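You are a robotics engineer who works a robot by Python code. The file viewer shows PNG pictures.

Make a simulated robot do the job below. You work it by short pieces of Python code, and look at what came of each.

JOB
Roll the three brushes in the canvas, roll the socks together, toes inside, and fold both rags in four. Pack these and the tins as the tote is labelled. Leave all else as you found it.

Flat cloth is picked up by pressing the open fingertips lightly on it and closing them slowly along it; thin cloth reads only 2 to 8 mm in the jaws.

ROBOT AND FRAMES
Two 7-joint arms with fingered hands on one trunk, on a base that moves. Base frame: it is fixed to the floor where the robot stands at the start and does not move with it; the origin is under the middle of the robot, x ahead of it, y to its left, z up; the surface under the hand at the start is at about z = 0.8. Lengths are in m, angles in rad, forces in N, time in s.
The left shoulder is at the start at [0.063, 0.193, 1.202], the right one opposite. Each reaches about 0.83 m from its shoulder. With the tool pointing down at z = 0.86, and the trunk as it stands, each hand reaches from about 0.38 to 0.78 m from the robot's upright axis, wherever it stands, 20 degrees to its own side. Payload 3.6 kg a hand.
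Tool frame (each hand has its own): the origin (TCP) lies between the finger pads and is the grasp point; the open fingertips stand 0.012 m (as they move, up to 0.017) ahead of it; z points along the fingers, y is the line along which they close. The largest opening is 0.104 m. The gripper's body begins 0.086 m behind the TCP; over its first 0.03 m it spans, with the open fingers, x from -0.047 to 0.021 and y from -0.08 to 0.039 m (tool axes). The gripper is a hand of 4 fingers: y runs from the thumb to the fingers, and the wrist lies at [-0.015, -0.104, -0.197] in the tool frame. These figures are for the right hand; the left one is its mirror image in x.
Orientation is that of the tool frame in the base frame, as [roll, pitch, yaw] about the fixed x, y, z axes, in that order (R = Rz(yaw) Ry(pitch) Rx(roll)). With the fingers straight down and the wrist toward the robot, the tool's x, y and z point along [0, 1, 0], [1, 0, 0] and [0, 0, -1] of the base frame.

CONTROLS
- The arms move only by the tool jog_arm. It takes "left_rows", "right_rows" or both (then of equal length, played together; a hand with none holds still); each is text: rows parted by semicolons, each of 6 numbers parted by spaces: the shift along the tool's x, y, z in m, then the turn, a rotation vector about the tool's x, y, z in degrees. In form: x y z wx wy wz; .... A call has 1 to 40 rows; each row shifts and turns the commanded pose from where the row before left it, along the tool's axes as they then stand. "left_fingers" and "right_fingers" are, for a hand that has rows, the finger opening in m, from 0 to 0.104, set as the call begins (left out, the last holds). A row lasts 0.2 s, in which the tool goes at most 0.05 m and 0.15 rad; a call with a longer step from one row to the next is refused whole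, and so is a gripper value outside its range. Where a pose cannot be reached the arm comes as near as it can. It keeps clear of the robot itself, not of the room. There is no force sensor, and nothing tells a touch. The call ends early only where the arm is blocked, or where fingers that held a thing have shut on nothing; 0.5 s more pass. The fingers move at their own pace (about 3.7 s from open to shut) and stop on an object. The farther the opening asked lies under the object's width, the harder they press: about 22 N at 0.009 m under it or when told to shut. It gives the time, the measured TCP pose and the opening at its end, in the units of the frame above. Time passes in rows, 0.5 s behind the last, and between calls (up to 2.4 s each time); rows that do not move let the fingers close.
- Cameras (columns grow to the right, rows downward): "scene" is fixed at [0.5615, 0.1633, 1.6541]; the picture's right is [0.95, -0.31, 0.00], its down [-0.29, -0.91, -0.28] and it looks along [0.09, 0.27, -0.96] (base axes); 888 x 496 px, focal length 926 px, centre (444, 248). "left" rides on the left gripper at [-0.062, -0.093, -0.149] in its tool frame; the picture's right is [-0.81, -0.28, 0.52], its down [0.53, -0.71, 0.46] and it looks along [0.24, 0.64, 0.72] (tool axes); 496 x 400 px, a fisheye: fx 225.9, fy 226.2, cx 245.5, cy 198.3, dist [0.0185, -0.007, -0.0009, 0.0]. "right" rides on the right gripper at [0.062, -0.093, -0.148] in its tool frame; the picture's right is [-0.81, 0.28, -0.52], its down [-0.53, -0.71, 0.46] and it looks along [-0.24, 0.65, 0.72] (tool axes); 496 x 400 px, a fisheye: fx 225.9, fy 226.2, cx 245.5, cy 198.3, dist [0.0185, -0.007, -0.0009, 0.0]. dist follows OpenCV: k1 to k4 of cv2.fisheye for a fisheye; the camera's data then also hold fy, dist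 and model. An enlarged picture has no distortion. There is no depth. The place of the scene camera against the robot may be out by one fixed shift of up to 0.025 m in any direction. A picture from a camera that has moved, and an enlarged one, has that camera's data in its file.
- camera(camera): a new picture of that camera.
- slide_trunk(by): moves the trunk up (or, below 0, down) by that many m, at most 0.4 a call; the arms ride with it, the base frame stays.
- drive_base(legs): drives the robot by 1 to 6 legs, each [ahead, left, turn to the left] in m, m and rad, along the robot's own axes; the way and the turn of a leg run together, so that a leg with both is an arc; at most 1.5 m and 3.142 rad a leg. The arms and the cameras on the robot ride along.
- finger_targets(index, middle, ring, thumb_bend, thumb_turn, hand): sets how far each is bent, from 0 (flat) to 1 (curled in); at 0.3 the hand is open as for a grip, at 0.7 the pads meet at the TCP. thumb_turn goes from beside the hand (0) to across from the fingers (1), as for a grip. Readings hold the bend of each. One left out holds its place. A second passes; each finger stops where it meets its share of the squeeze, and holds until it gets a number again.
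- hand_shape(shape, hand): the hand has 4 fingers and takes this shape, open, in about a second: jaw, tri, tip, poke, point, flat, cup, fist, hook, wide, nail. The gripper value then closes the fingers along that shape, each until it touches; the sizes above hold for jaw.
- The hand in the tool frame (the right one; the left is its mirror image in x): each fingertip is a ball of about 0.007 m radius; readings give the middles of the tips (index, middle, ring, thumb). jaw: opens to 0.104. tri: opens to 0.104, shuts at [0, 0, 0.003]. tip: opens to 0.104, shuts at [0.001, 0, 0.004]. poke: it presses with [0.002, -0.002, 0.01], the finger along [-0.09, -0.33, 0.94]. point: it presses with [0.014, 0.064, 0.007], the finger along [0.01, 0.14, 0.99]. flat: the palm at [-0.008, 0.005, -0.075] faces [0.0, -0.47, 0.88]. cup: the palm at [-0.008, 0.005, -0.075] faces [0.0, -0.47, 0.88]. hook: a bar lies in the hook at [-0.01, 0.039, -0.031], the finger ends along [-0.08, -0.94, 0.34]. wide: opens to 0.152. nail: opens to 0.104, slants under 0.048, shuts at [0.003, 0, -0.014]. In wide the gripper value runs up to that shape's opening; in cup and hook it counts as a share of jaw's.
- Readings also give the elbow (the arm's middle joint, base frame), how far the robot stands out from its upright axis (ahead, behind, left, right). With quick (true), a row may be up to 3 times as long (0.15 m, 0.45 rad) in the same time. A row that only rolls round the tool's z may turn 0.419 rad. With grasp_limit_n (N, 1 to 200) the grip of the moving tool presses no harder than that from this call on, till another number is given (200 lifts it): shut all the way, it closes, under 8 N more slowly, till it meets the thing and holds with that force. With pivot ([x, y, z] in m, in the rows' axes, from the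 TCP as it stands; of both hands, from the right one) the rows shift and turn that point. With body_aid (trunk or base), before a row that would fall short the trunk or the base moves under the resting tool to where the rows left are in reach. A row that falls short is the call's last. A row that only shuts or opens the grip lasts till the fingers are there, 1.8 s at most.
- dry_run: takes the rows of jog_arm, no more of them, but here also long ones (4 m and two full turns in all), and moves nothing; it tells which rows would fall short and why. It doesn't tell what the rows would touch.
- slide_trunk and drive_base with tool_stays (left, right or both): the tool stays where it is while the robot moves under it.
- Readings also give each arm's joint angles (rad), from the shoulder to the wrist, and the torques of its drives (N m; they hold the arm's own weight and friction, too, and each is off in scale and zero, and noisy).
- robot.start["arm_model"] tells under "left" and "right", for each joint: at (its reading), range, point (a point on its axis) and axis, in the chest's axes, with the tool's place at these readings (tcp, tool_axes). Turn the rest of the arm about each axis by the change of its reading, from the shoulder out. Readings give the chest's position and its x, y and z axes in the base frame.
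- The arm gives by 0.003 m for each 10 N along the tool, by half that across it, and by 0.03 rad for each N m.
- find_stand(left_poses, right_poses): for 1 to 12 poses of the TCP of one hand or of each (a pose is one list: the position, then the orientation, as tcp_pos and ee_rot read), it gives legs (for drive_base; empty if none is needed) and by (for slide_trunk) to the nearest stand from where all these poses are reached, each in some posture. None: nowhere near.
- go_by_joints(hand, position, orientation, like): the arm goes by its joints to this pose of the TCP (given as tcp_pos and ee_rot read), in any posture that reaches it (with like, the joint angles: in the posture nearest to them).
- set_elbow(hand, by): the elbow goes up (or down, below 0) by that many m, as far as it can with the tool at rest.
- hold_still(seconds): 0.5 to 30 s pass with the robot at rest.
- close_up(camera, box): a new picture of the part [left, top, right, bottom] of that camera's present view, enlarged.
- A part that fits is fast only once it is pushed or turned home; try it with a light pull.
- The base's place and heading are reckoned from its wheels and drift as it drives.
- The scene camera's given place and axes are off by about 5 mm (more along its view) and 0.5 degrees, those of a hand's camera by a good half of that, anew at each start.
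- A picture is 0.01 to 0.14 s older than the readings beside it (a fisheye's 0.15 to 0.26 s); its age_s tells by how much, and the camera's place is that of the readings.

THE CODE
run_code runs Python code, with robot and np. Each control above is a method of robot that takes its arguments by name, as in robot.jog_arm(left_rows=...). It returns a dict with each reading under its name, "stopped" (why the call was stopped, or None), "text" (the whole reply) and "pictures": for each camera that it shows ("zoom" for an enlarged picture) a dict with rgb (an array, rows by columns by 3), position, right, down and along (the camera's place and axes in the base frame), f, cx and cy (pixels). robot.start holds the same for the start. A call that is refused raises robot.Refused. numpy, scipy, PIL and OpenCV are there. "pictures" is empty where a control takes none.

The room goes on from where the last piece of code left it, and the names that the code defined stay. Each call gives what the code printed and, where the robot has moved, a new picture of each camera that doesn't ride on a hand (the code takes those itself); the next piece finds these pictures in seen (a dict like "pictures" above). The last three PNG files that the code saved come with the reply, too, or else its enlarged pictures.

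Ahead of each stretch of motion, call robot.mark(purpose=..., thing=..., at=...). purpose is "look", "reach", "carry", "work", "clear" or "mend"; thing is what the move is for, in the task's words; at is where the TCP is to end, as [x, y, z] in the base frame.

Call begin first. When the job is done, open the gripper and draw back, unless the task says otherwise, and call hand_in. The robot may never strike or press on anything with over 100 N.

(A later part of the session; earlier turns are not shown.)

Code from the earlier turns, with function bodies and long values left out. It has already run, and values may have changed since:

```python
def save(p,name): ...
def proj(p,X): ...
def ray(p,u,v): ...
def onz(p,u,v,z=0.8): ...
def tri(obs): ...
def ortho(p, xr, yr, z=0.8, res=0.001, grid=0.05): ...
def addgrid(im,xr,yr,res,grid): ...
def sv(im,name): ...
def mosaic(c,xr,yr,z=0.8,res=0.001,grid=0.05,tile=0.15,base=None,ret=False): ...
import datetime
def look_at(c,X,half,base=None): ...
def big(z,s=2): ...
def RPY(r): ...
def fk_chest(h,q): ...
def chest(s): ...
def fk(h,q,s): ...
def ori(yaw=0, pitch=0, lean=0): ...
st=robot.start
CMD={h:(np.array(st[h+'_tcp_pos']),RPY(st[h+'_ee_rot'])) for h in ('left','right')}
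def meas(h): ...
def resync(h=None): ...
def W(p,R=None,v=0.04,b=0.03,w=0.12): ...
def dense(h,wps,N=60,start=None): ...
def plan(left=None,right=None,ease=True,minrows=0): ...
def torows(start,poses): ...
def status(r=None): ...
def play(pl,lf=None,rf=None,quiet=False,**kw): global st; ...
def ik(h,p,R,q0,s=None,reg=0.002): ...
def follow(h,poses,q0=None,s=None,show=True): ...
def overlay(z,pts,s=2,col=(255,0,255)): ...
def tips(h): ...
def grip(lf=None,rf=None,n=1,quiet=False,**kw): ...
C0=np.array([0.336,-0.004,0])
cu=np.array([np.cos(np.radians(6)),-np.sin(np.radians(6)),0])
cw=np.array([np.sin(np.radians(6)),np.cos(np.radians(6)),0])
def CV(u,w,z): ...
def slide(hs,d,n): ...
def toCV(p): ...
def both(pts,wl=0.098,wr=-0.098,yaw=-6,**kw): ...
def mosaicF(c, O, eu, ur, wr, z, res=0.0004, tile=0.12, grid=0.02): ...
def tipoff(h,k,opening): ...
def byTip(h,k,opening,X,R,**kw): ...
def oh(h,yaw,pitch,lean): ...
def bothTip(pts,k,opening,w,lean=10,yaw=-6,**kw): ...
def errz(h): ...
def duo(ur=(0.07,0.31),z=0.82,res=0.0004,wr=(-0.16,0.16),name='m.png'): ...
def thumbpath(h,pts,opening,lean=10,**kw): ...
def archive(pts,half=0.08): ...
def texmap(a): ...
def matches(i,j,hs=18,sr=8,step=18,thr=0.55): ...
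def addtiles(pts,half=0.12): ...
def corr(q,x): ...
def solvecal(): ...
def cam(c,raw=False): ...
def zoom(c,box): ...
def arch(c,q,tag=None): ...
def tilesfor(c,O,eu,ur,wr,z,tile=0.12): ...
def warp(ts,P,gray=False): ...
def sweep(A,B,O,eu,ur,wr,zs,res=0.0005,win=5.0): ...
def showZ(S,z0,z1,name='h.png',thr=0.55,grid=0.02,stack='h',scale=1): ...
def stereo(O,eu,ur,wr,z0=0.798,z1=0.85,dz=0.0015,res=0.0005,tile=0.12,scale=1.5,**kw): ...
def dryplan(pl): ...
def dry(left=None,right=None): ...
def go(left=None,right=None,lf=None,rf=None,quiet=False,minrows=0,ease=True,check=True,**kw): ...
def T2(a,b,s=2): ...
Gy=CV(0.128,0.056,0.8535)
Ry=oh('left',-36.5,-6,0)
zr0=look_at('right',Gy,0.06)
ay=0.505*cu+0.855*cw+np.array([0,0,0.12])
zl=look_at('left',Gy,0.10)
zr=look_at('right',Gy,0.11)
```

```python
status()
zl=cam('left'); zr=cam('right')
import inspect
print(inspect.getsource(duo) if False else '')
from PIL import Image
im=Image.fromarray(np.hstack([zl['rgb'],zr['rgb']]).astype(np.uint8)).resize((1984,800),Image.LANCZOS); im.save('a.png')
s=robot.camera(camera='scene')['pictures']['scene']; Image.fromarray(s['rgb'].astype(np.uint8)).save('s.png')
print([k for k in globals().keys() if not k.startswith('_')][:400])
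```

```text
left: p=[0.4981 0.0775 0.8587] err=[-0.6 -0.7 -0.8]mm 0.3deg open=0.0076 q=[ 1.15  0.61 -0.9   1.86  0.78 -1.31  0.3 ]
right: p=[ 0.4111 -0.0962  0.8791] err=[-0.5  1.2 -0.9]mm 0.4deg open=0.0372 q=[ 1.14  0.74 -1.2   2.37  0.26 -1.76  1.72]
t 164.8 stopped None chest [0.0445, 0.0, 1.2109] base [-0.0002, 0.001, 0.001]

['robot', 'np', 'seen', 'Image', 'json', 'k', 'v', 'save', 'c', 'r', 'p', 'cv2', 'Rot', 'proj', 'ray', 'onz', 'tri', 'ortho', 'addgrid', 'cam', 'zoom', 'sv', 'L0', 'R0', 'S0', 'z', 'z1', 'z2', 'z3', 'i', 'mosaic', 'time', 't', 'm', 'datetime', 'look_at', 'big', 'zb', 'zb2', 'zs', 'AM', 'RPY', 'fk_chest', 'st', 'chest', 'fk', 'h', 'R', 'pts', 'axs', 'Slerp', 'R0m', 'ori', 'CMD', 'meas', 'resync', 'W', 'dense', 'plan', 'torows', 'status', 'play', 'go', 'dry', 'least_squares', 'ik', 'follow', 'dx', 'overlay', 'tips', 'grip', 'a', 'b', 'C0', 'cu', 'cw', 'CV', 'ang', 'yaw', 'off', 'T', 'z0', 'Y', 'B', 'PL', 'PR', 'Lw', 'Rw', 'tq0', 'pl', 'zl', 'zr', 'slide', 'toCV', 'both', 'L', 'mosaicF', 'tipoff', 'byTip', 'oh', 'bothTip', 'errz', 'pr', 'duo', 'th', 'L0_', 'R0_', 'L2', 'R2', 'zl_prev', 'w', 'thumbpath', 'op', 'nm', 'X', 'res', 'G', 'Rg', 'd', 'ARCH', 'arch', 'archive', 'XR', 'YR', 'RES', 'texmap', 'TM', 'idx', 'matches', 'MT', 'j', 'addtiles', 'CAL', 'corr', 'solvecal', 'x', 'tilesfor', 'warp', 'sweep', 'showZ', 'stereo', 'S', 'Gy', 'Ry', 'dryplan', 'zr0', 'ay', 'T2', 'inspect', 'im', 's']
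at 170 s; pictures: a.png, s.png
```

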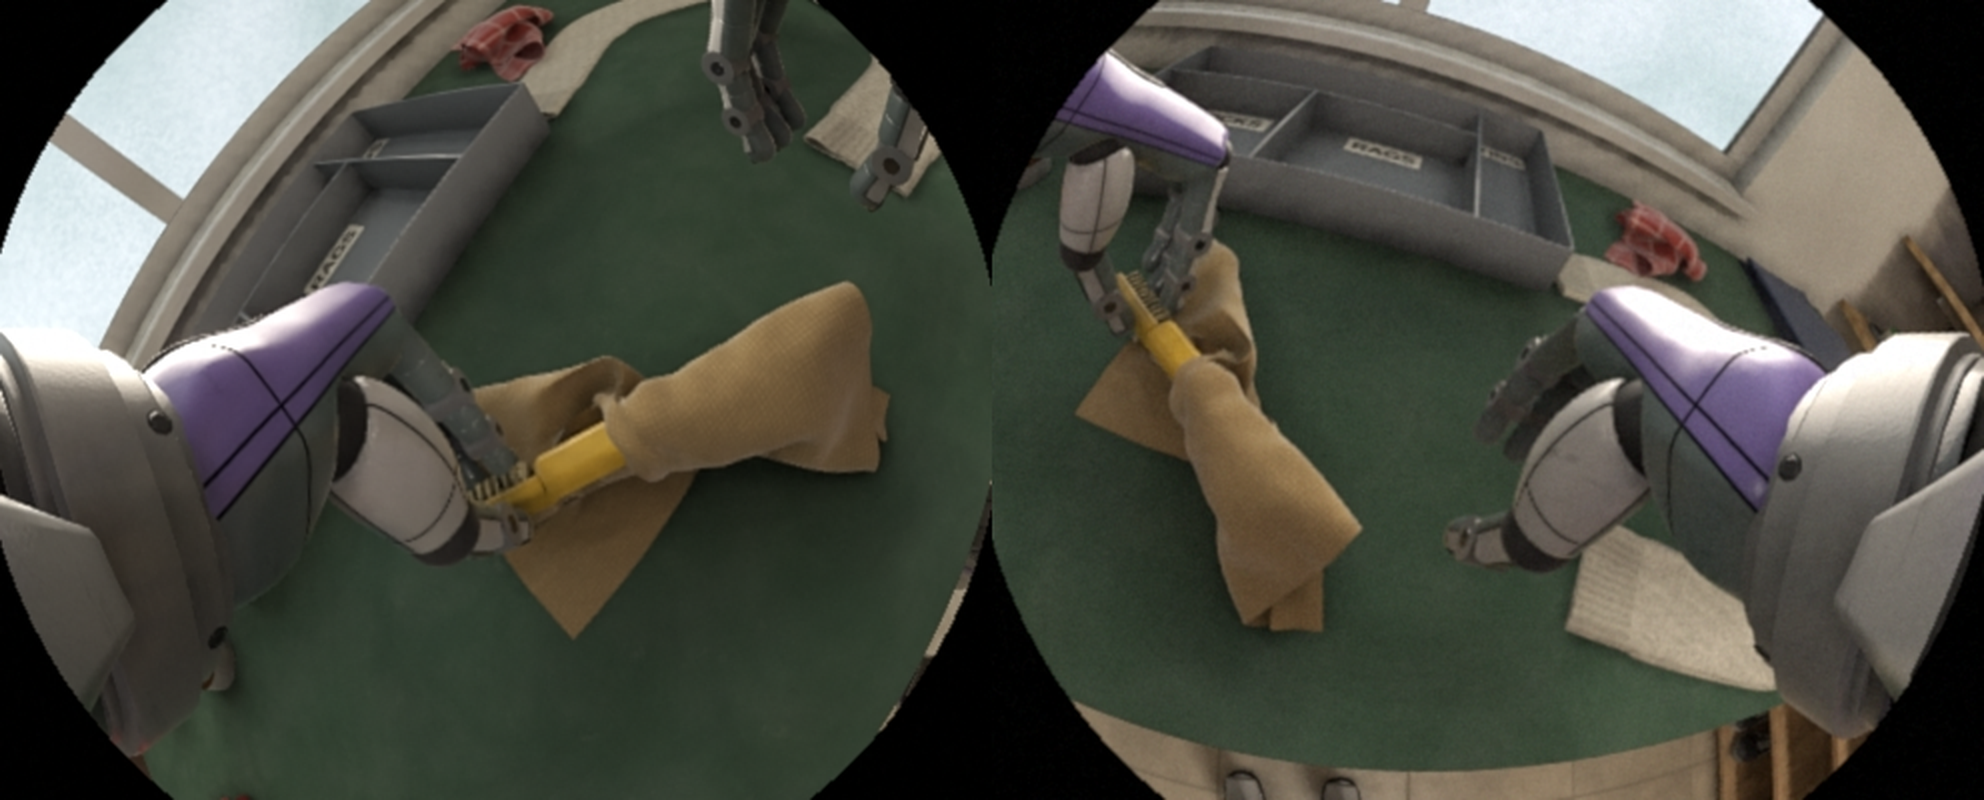

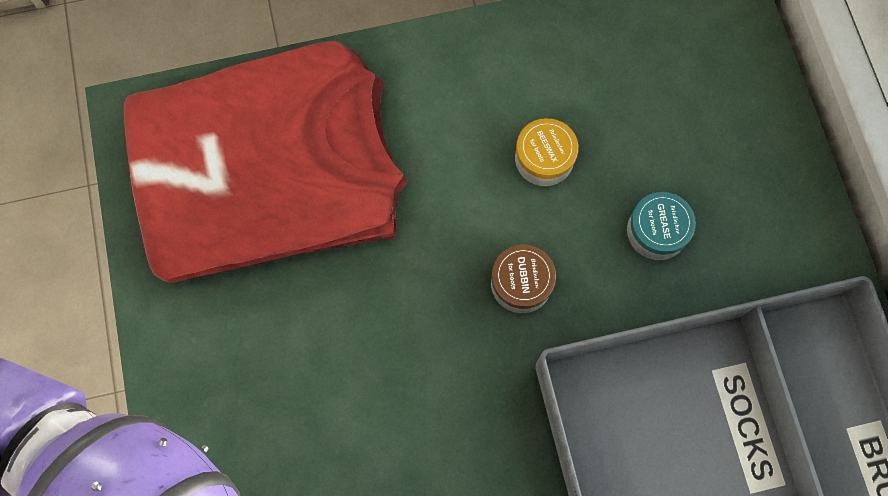

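```python
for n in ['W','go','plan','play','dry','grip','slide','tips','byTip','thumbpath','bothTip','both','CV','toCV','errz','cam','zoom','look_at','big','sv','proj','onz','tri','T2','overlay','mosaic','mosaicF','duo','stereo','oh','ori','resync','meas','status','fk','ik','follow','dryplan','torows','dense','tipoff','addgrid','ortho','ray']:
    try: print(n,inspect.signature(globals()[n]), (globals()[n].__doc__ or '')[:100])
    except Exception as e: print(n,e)
print(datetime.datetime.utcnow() if hasattr(datetime,'datetime') else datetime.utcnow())
X=CV(0.08,0.0,0.84)
a=look_at('left',X,70); b=look_at('right',X,70)
Image.fromarray(np.hstack([np.array(big(a)),np.array(big(b))]).astype(np.uint8)).save('a.png')
```

```text
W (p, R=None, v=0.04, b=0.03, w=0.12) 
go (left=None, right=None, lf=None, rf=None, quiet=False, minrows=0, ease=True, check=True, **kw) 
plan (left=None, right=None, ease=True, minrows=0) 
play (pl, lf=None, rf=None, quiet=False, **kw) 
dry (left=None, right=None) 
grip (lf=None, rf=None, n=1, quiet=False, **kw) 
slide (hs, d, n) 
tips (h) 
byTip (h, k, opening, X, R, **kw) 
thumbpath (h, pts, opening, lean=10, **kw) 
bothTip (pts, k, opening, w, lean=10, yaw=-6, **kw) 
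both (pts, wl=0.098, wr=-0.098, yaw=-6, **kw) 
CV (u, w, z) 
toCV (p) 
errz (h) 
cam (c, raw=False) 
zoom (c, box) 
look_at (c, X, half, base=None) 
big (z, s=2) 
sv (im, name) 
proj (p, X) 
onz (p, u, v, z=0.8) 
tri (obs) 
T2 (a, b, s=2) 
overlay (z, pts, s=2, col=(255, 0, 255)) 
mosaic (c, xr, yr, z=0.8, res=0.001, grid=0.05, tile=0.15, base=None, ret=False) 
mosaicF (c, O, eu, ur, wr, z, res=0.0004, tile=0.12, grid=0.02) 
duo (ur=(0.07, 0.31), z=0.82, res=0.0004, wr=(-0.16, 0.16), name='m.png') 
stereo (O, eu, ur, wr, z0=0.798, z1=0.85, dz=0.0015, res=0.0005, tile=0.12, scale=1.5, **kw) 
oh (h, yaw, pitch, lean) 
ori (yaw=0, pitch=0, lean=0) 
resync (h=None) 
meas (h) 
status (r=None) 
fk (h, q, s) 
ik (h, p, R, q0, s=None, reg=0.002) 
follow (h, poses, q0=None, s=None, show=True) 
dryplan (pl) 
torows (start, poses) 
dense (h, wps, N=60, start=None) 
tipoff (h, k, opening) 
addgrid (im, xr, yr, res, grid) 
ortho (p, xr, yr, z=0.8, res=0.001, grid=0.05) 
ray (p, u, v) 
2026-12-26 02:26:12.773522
at 170 s; pictures: a.png
```

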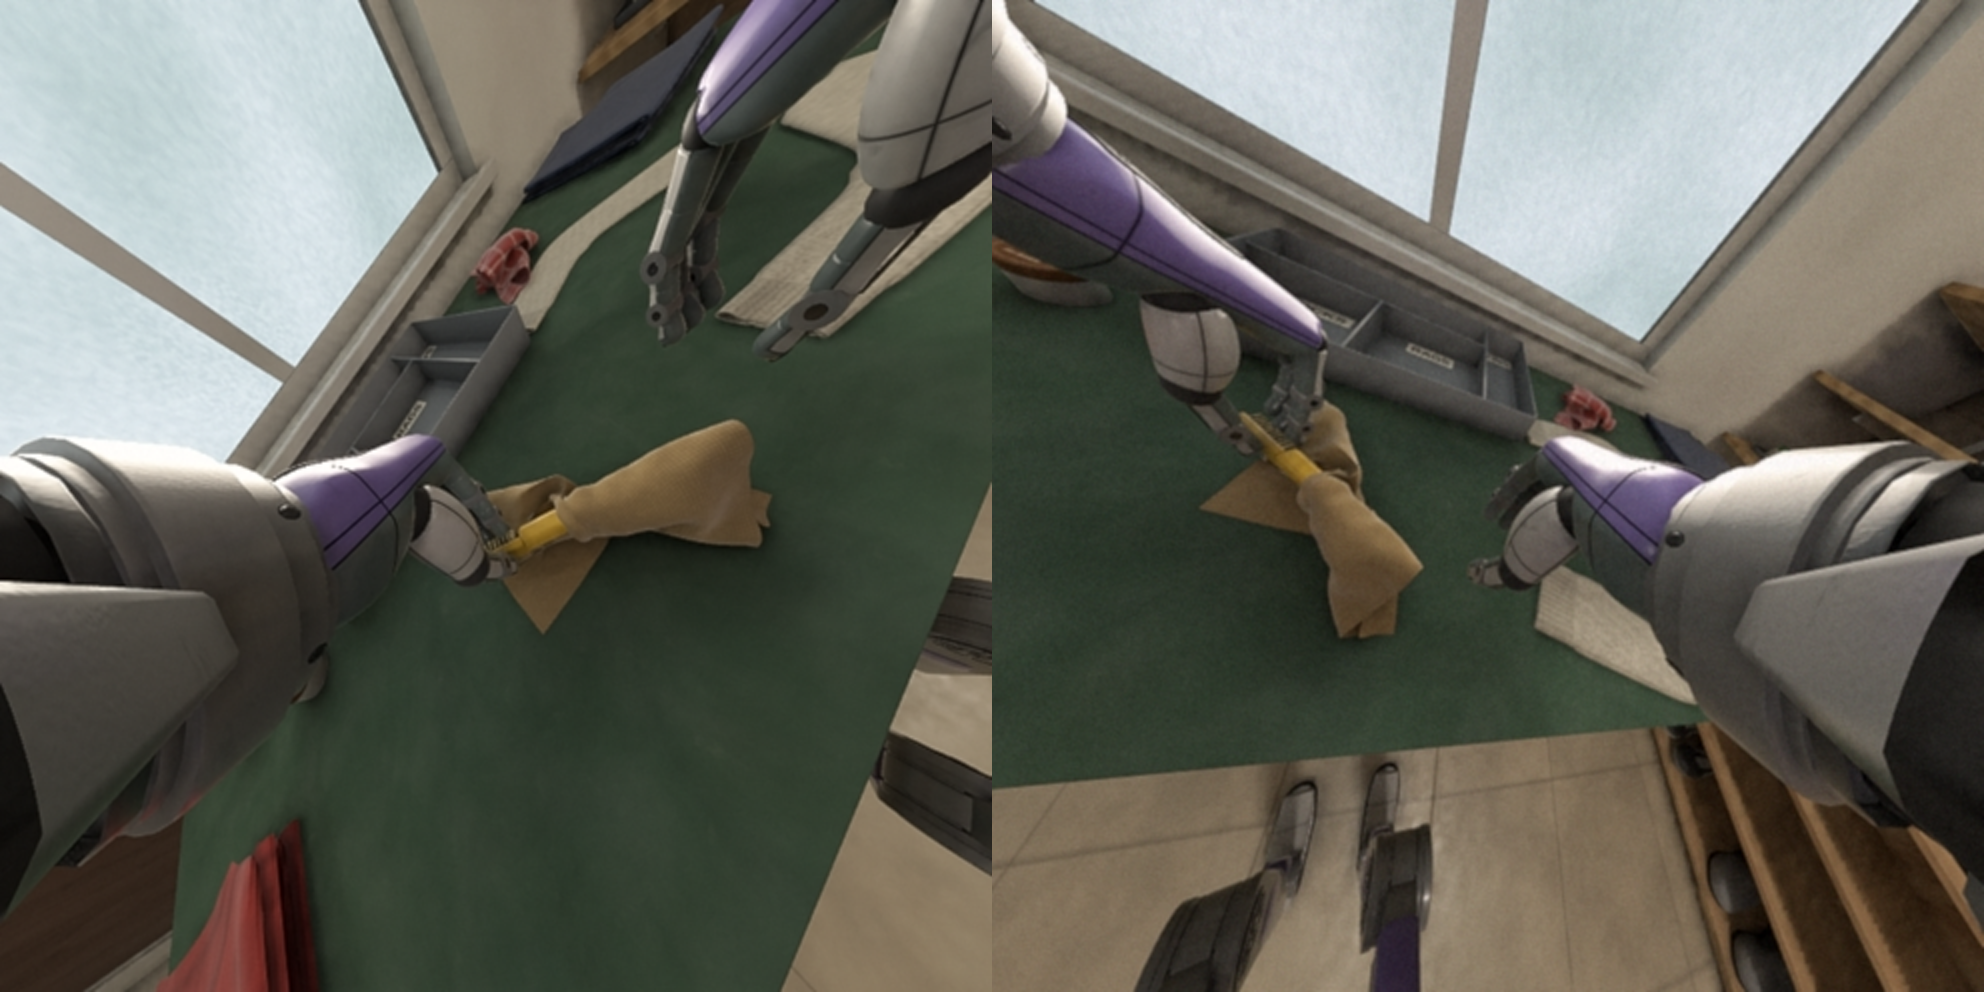

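```python
X=CV(0.10,0.03,0.84)
zl=look_at('left',X,0.13); zr=look_at('right',X,0.13)
Image.fromarray(np.hstack([np.array(big(zl)),np.array(big(zr))]).astype(np.uint8)).save('a.png')
```

```text
at 170 s; pictures: a.png
```

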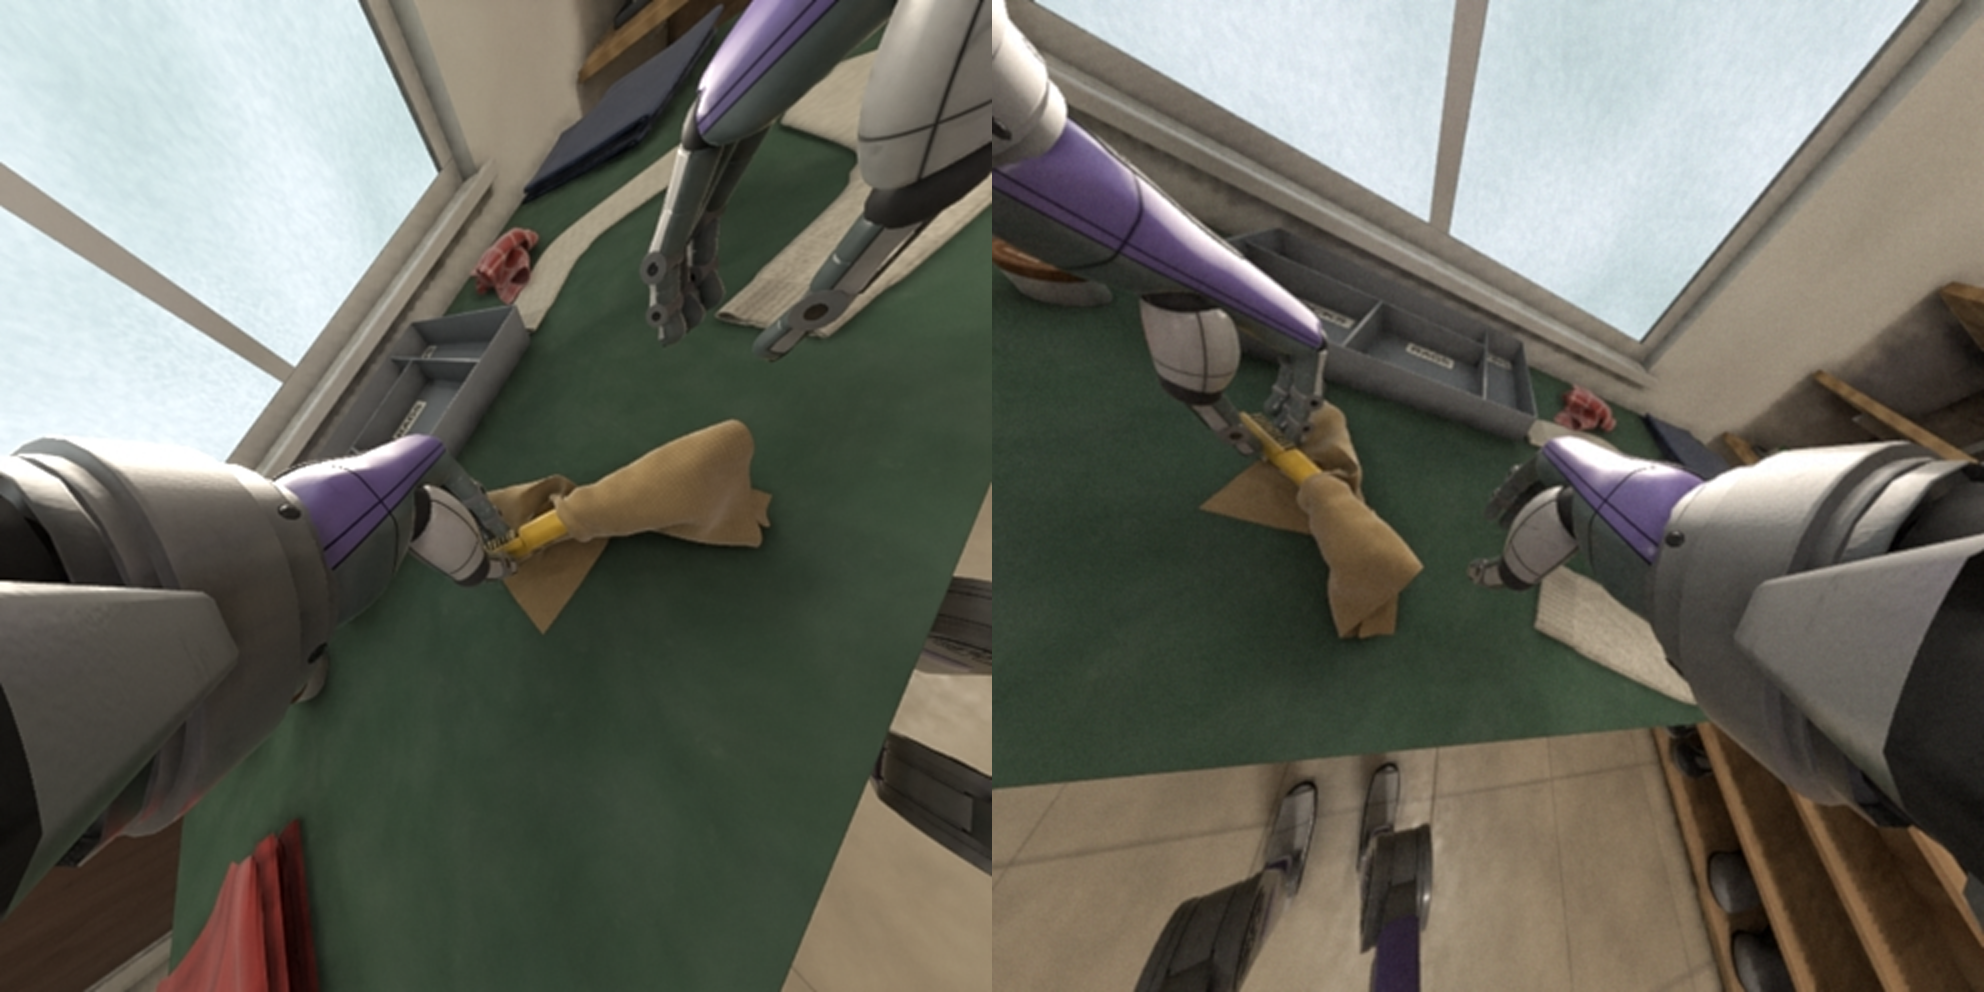

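```python
def lk(c,X,hp=80):
    b=cam(c); u,v=np.ravel(proj(b,np.array(X)))[:2]
    H,Wd=b['rgb'].shape[:2]
    l=int(np.clip(u-hp,0,Wd-2*hp)); t_=int(np.clip(v-hp,0,H-2*hp))
    return zoom(c,[l,t_,l+2*hp,t_+2*hp])
def pair(X,hl=80,hr=80,name='a.png'):
    global zl,zr
    zl=lk('left',X,hl); zr=lk('right',X,hr)
    A=np.array(big(zl)); B=np.array(big(zr))
    H=max(A.shape[0],B.shape[0]); 
    out=np.zeros((H,A.shape[1]+B.shape[1],3),np.uint8); out[:A.shape[0],:A.shape[1]]=A[...,:3]; out[:B.shape[0],A.shape[1]:]=B[...,:3]
    Image.fromarray(out).save(name); print('right pic starts at col',A.shape[1],A.shape,B.shape)
pair(CV(0.09,0.03,0.84),105,105)
```

```text
right pic starts at col 992 (992, 992, 3) (992, 992, 3)
at 170 s; pictures: a.png
```

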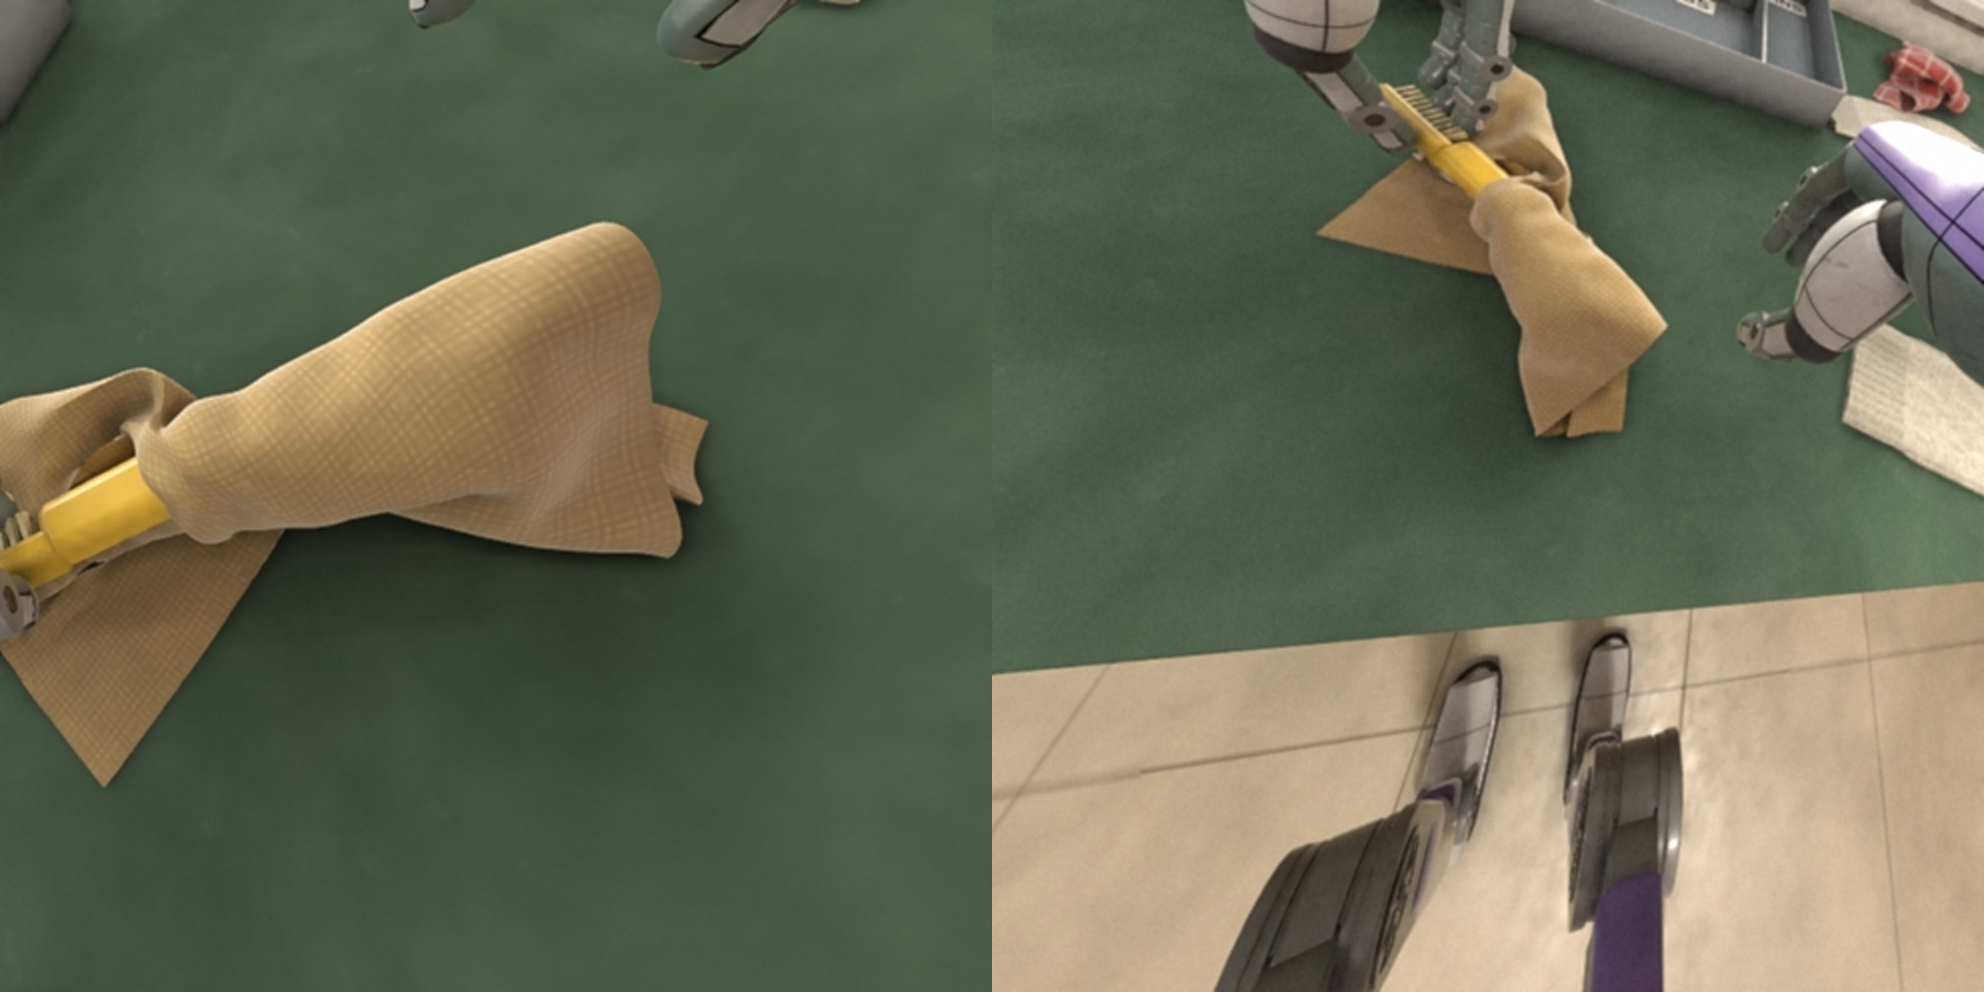

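```python
for a,b in [((672,555),(545,435)),((708,422),(630,432)),((700,502),(578,436)),((625,226),(675,326)),((105,787),(326,235)),((45,515),(445,152)),((140,462),(512,180))]:
    print(a,b,T2(a,b))
stereo(C0 if len(C0)==3 else np.r_[C0,0],cu,(-0.02,0.24),(-0.09,0.17),z0=0.798,z1=0.885,dz=0.002)
```

```text
(672, 555) (545, 435) (array([0.3536108 , 0.00126082, 0.80526259]), array([0.0001, 0.0001]))
(708, 422) (630, 432) (array([ 0.35374403, -0.03828799,  0.79898886]), array([0.0003, 0.0003]))
(700, 502) (578, 436) (array([ 0.35235999, -0.01351195,  0.80622845]), array([0.0001, 0.0001]))
(625, 226) (675, 326) (array([ 0.38954258, -0.04783038,  0.86389789]), array([0.0019, 0.0019]))
(105, 787) (326, 235) (array([0.45160114, 0.12859181, 0.79948185]), array([0.0003, 0.0003]))
(45, 515) (445, 152) (array([0.47244349, 0.06426969, 0.8689761 ]), array([0.005, 0.005]))
(140, 462) (512, 180) (array([0.46328896, 0.0379523 , 0.8602016 ]), array([0.0004, 0.0004]))
at 170 s; pictures: h.png
```

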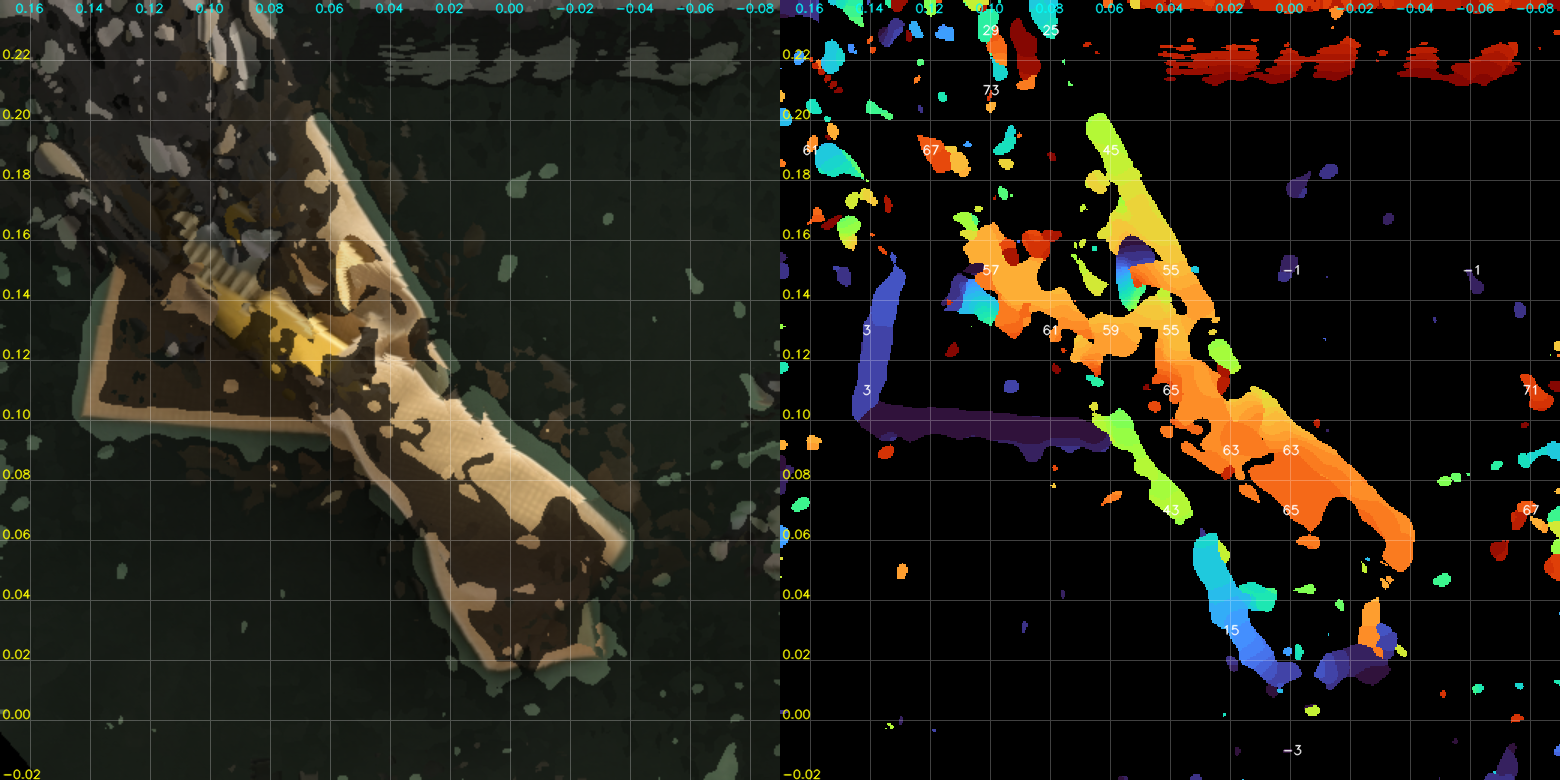

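```python
Rr=oh('right',84,0,0)
P=CV(0.020,-0.022,0.872)
Rw=[W(CV(0.04,-0.07,0.895),oh('right',30,0,3)),W(P,Rr)]
print(dry(None,Rw))
q=follow('right',[(P,Rr),(CV(0.024,-0.008,0.812),Rr)])
```

```text
True
[ 0.354 -0.028  0.872] [ 1.2   0.79 -1.13  2.18  1.19 -1.1  -0.27] err 0.000 0.00 elbow [ 0.24 -0.39  1.04]
[ 0.359 -0.014  0.812] [ 1.12  0.72 -1.19  2.04  1.1  -1.01 -0.35] err 0.000 0.00 elbow [ 0.23 -0.38  1.01]
at 170 s; pictures: scene
```

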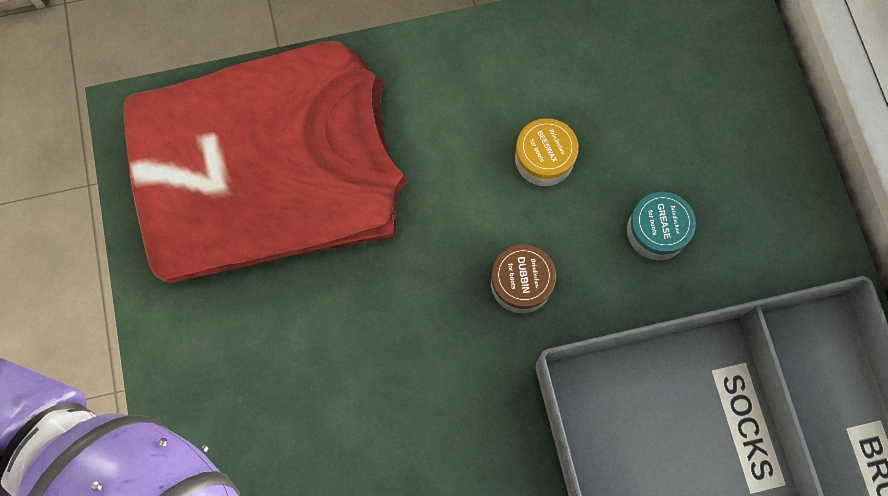

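```python
robot.mark(purpose='mend',thing='canvas',at=list(map(float,CV(0.024,-0.008,0.812))))
P=CV(0.018,-0.012,0.882)
go(right=[W(CV(0.04,-0.065,0.897),oh('right',30,0,3),w=0.14),W(P,Rr,w=0.14)],rf=0.068)
pair(CV(0.06,0.0,0.83),105,90)
```

```text
left: p=[0.4979 0.0773 0.859 ] err=[-0.8 -0.9 -0.5]mm 0.3deg open=0.0073 q=[ 1.15  0.61 -0.9   1.87  0.78 -1.31  0.3 ]
right: p=[ 0.3522 -0.0167  0.8815] err=[-0.4  1.1 -0.5]mm 0.3deg open=0.0664 q=[ 1.54  0.81 -1.49  2.2   1.23 -0.9  -0.12]
t 172.9 stopped None chest [0.0445, 0.0, 1.2106] base [-0.0002, 0.001, 0.001]
right pic starts at col 992 (992, 992, 3) (992, 992, 3)
at 174 s; pictures: scene, a.png
```

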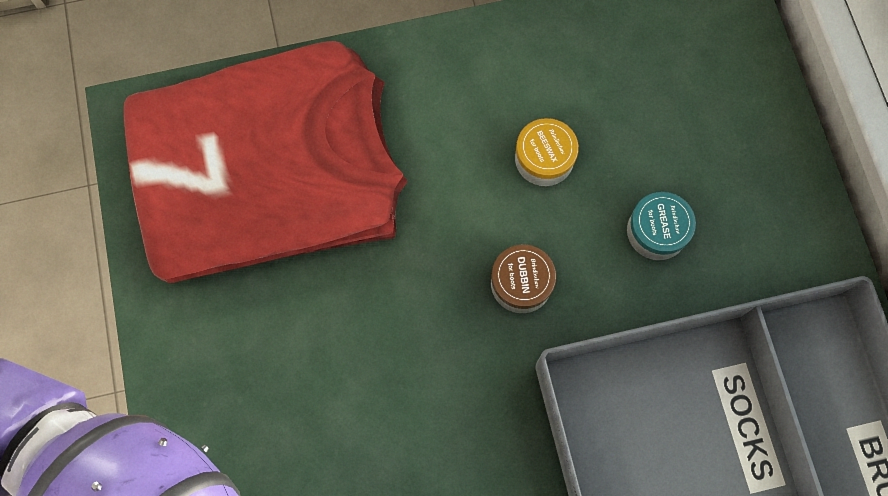

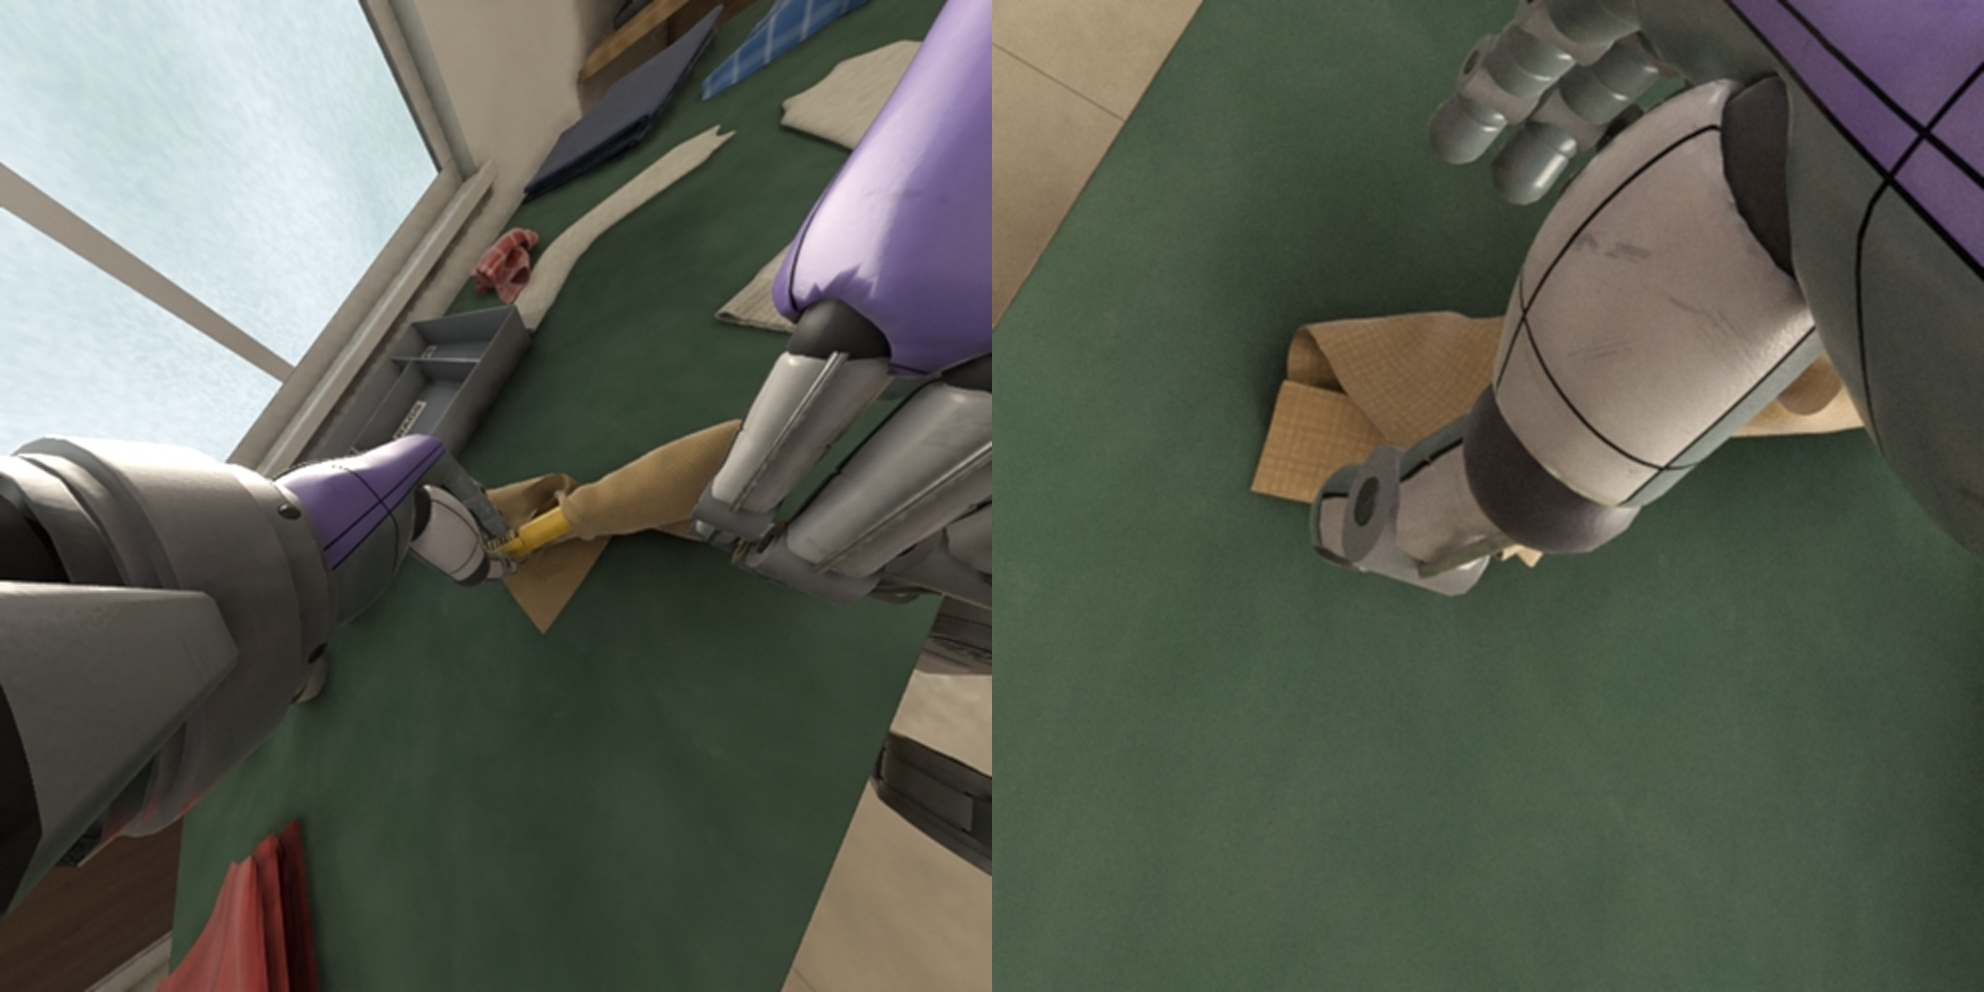

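```python
go(right=[W(CV(0.024,-0.008,0.84),Rr,v=0.03),W(CV(0.031,-0.006,0.8135),Rr,v=0.015)])
grip(rf=0.012,n=2,grasp_limit_n=6)
status()
pair(CV(0.06,0.0,0.83),80,90)
```

```text
left: p=[0.4981 0.0773 0.8589] err=[-0.6 -0.9 -0.6]mm 0.1deg open=0.0073 q=[ 1.15  0.61 -0.9   1.86  0.78 -1.3   0.3 ]
right: p=[ 0.3665 -0.0124  0.8131] err=[ 0.3  0.8 -0.4]mm 0.2deg open=0.0664 q=[ 1.44  0.75 -1.56  2.01  1.17 -0.78 -0.23]
t 175.1 stopped None chest [0.0444, 0.0, 1.2111] base [-0.0002, 0.001, 0.001]
left: p=[0.4981 0.0773 0.8591] err=[-0.6 -0.9 -0.4]mm 0.1deg open=0.0071 q=[ 1.15  0.61 -0.9   1.86  0.78 -1.3   0.3 ]
right: p=[ 0.3664 -0.0122  0.8134] err=[ 0.2  1.  -0.1]mm 0.2deg open=0.0126 q=[ 1.44  0.75 -1.56  2.02  1.17 -0.78 -0.23]
t 177.1 stopped None chest [0.0444, 0.0, 1.2111] base [-0.0002, 0.001, 0.001]
left: p=[0.4981 0.0773 0.8591] err=[-0.6 -0.9 -0.4]mm 0.1deg open=0.0071 q=[ 1.15  0.61 -0.9   1.86  0.78 -1.3   0.3 ]
right: p=[ 0.3664 -0.0122  0.8134] err=[ 0.2  1.  -0.1]mm 0.2deg open=0.0126 q=[ 1.44  0.75 -1.56  2.02  1.17 -0.78 -0.23]
t 177.1 stopped None chest [0.0444, 0.0, 1.2111] base [-0.0002, 0.001, 0.001]
right pic starts at col 992 (992, 992, 3) (992, 992, 3)
at 178 s; pictures: scene, a.png
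```

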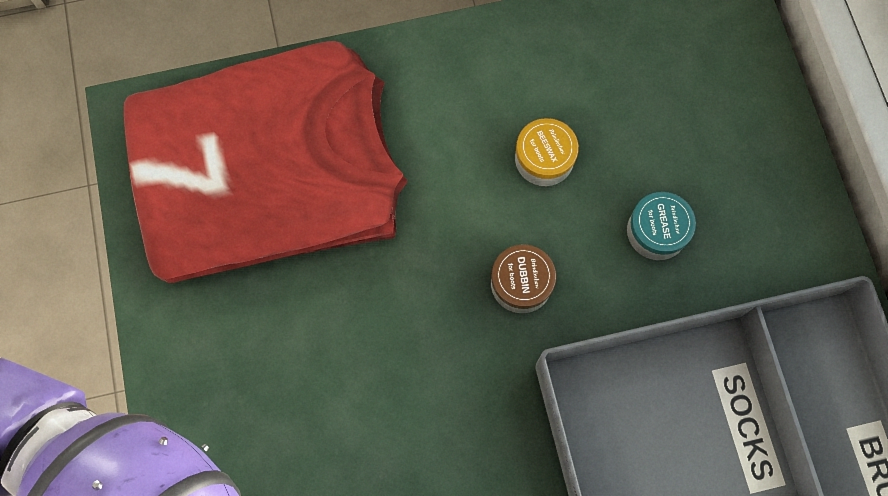

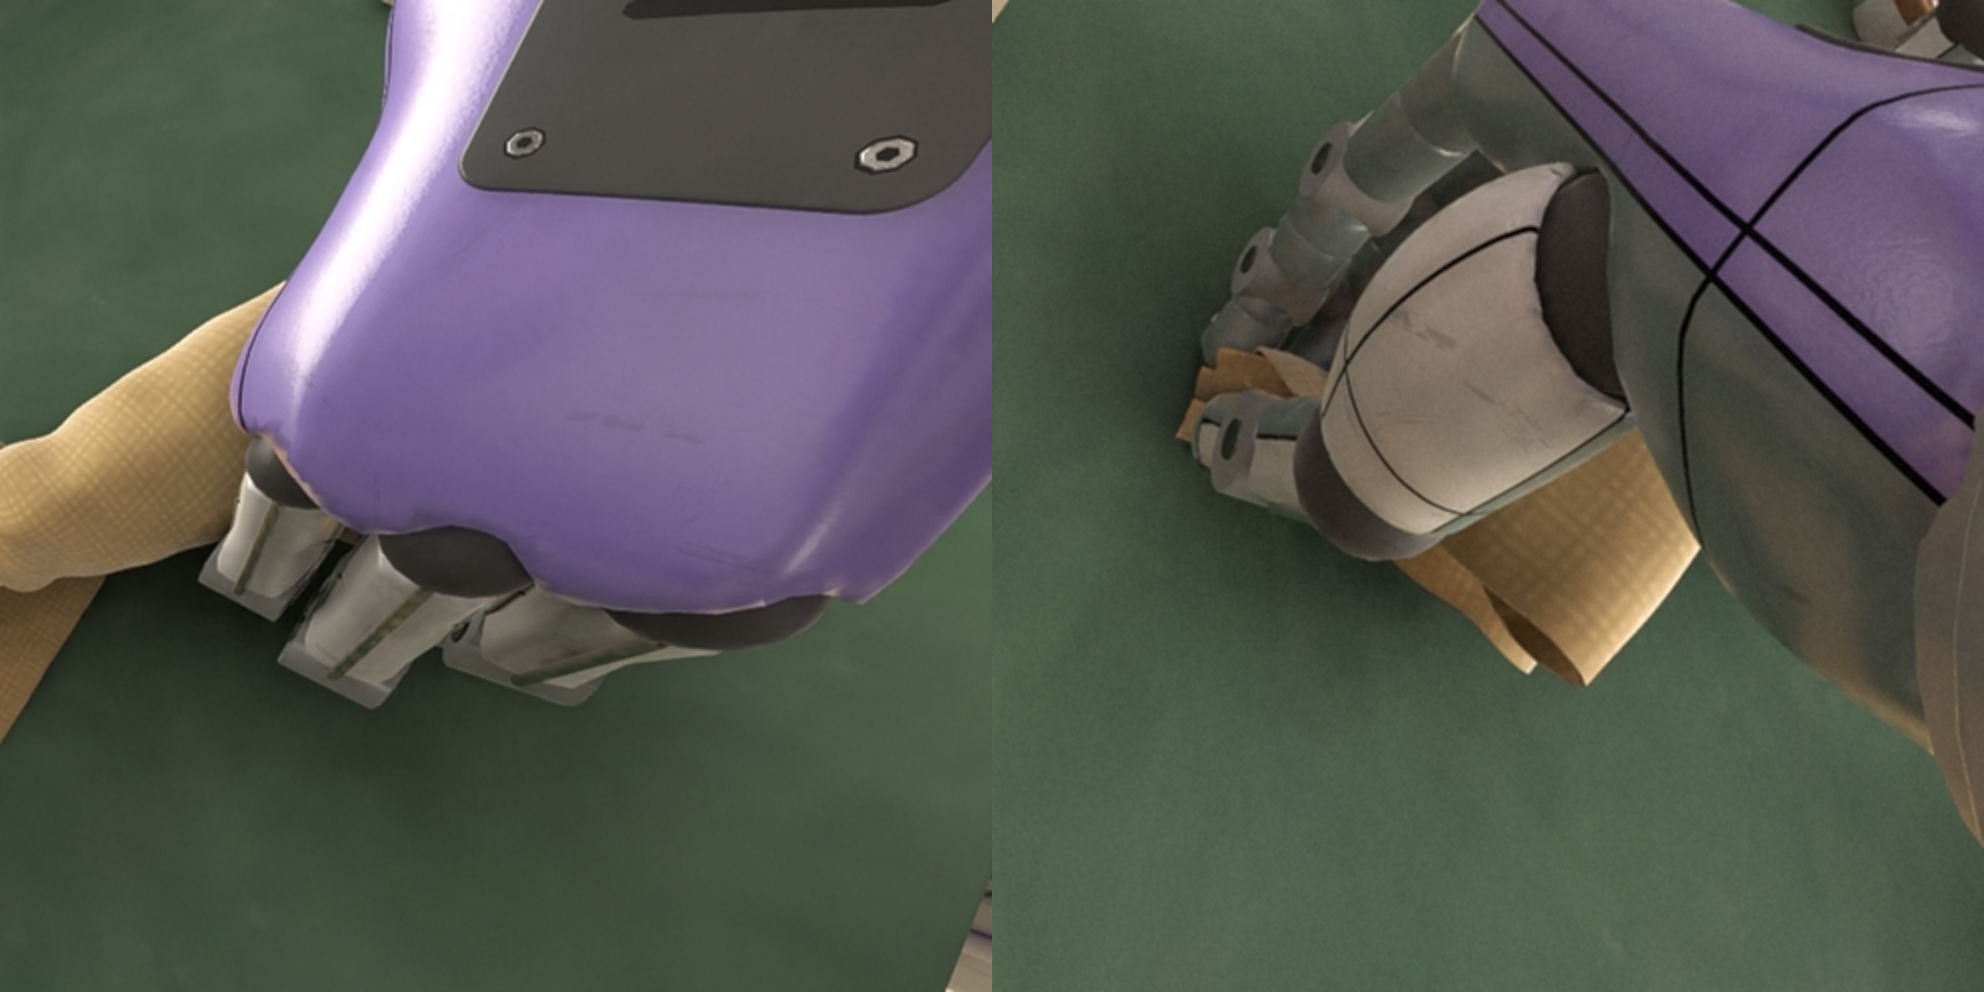

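```python
grip(rf=0.0,n=1,grasp_limit_n=10,quiet=True)
print(ay)
pL,RL=CMD['left'][0].copy(),CMD['left'][1]
a2=np.array([ay[0],ay[1],0.03]); a2/=np.linalg.norm(a2)
robot.mark(purpose='mend',thing='yellow brush',at=list(map(float,pL+0.11*a2)))
go(left=[W(pL+0.04*a2,RL,v=0.008)])
pair(CV(0.12,0.06,0.85),90,90)
zl0=cam('left'); zr0=cam('right')
Image.fromarray(np.hstack([zl0['rgb'],zr0['rgb']]).astype(np.uint8)).resize((1984,800),Image.LANCZOS).save('b.png')
```

```text
[0.59160539 0.79752935 0.12      ]
left: p=[0.5218 0.1095 0.8594] err=[-0.8 -0.8 -1.3]mm 0.1deg open=0.0078 q=[ 1.17  0.65 -0.86  1.78  0.86 -1.25  0.19]
right: p=[ 0.3666 -0.012   0.8136] err=[0.4 1.2 0.1]mm 0.3deg open=0.0082 q=[ 1.44  0.75 -1.56  2.01  1.17 -0.78 -0.23]
t 183.0 stopped None chest [0.0444, 0.0, 1.2111] base [-0.0002, 0.001, 0.001]
right pic starts at col 992 (992, 992, 3) (992, 992, 3)
at 185 s; pictures: scene, a.png, b.png
```

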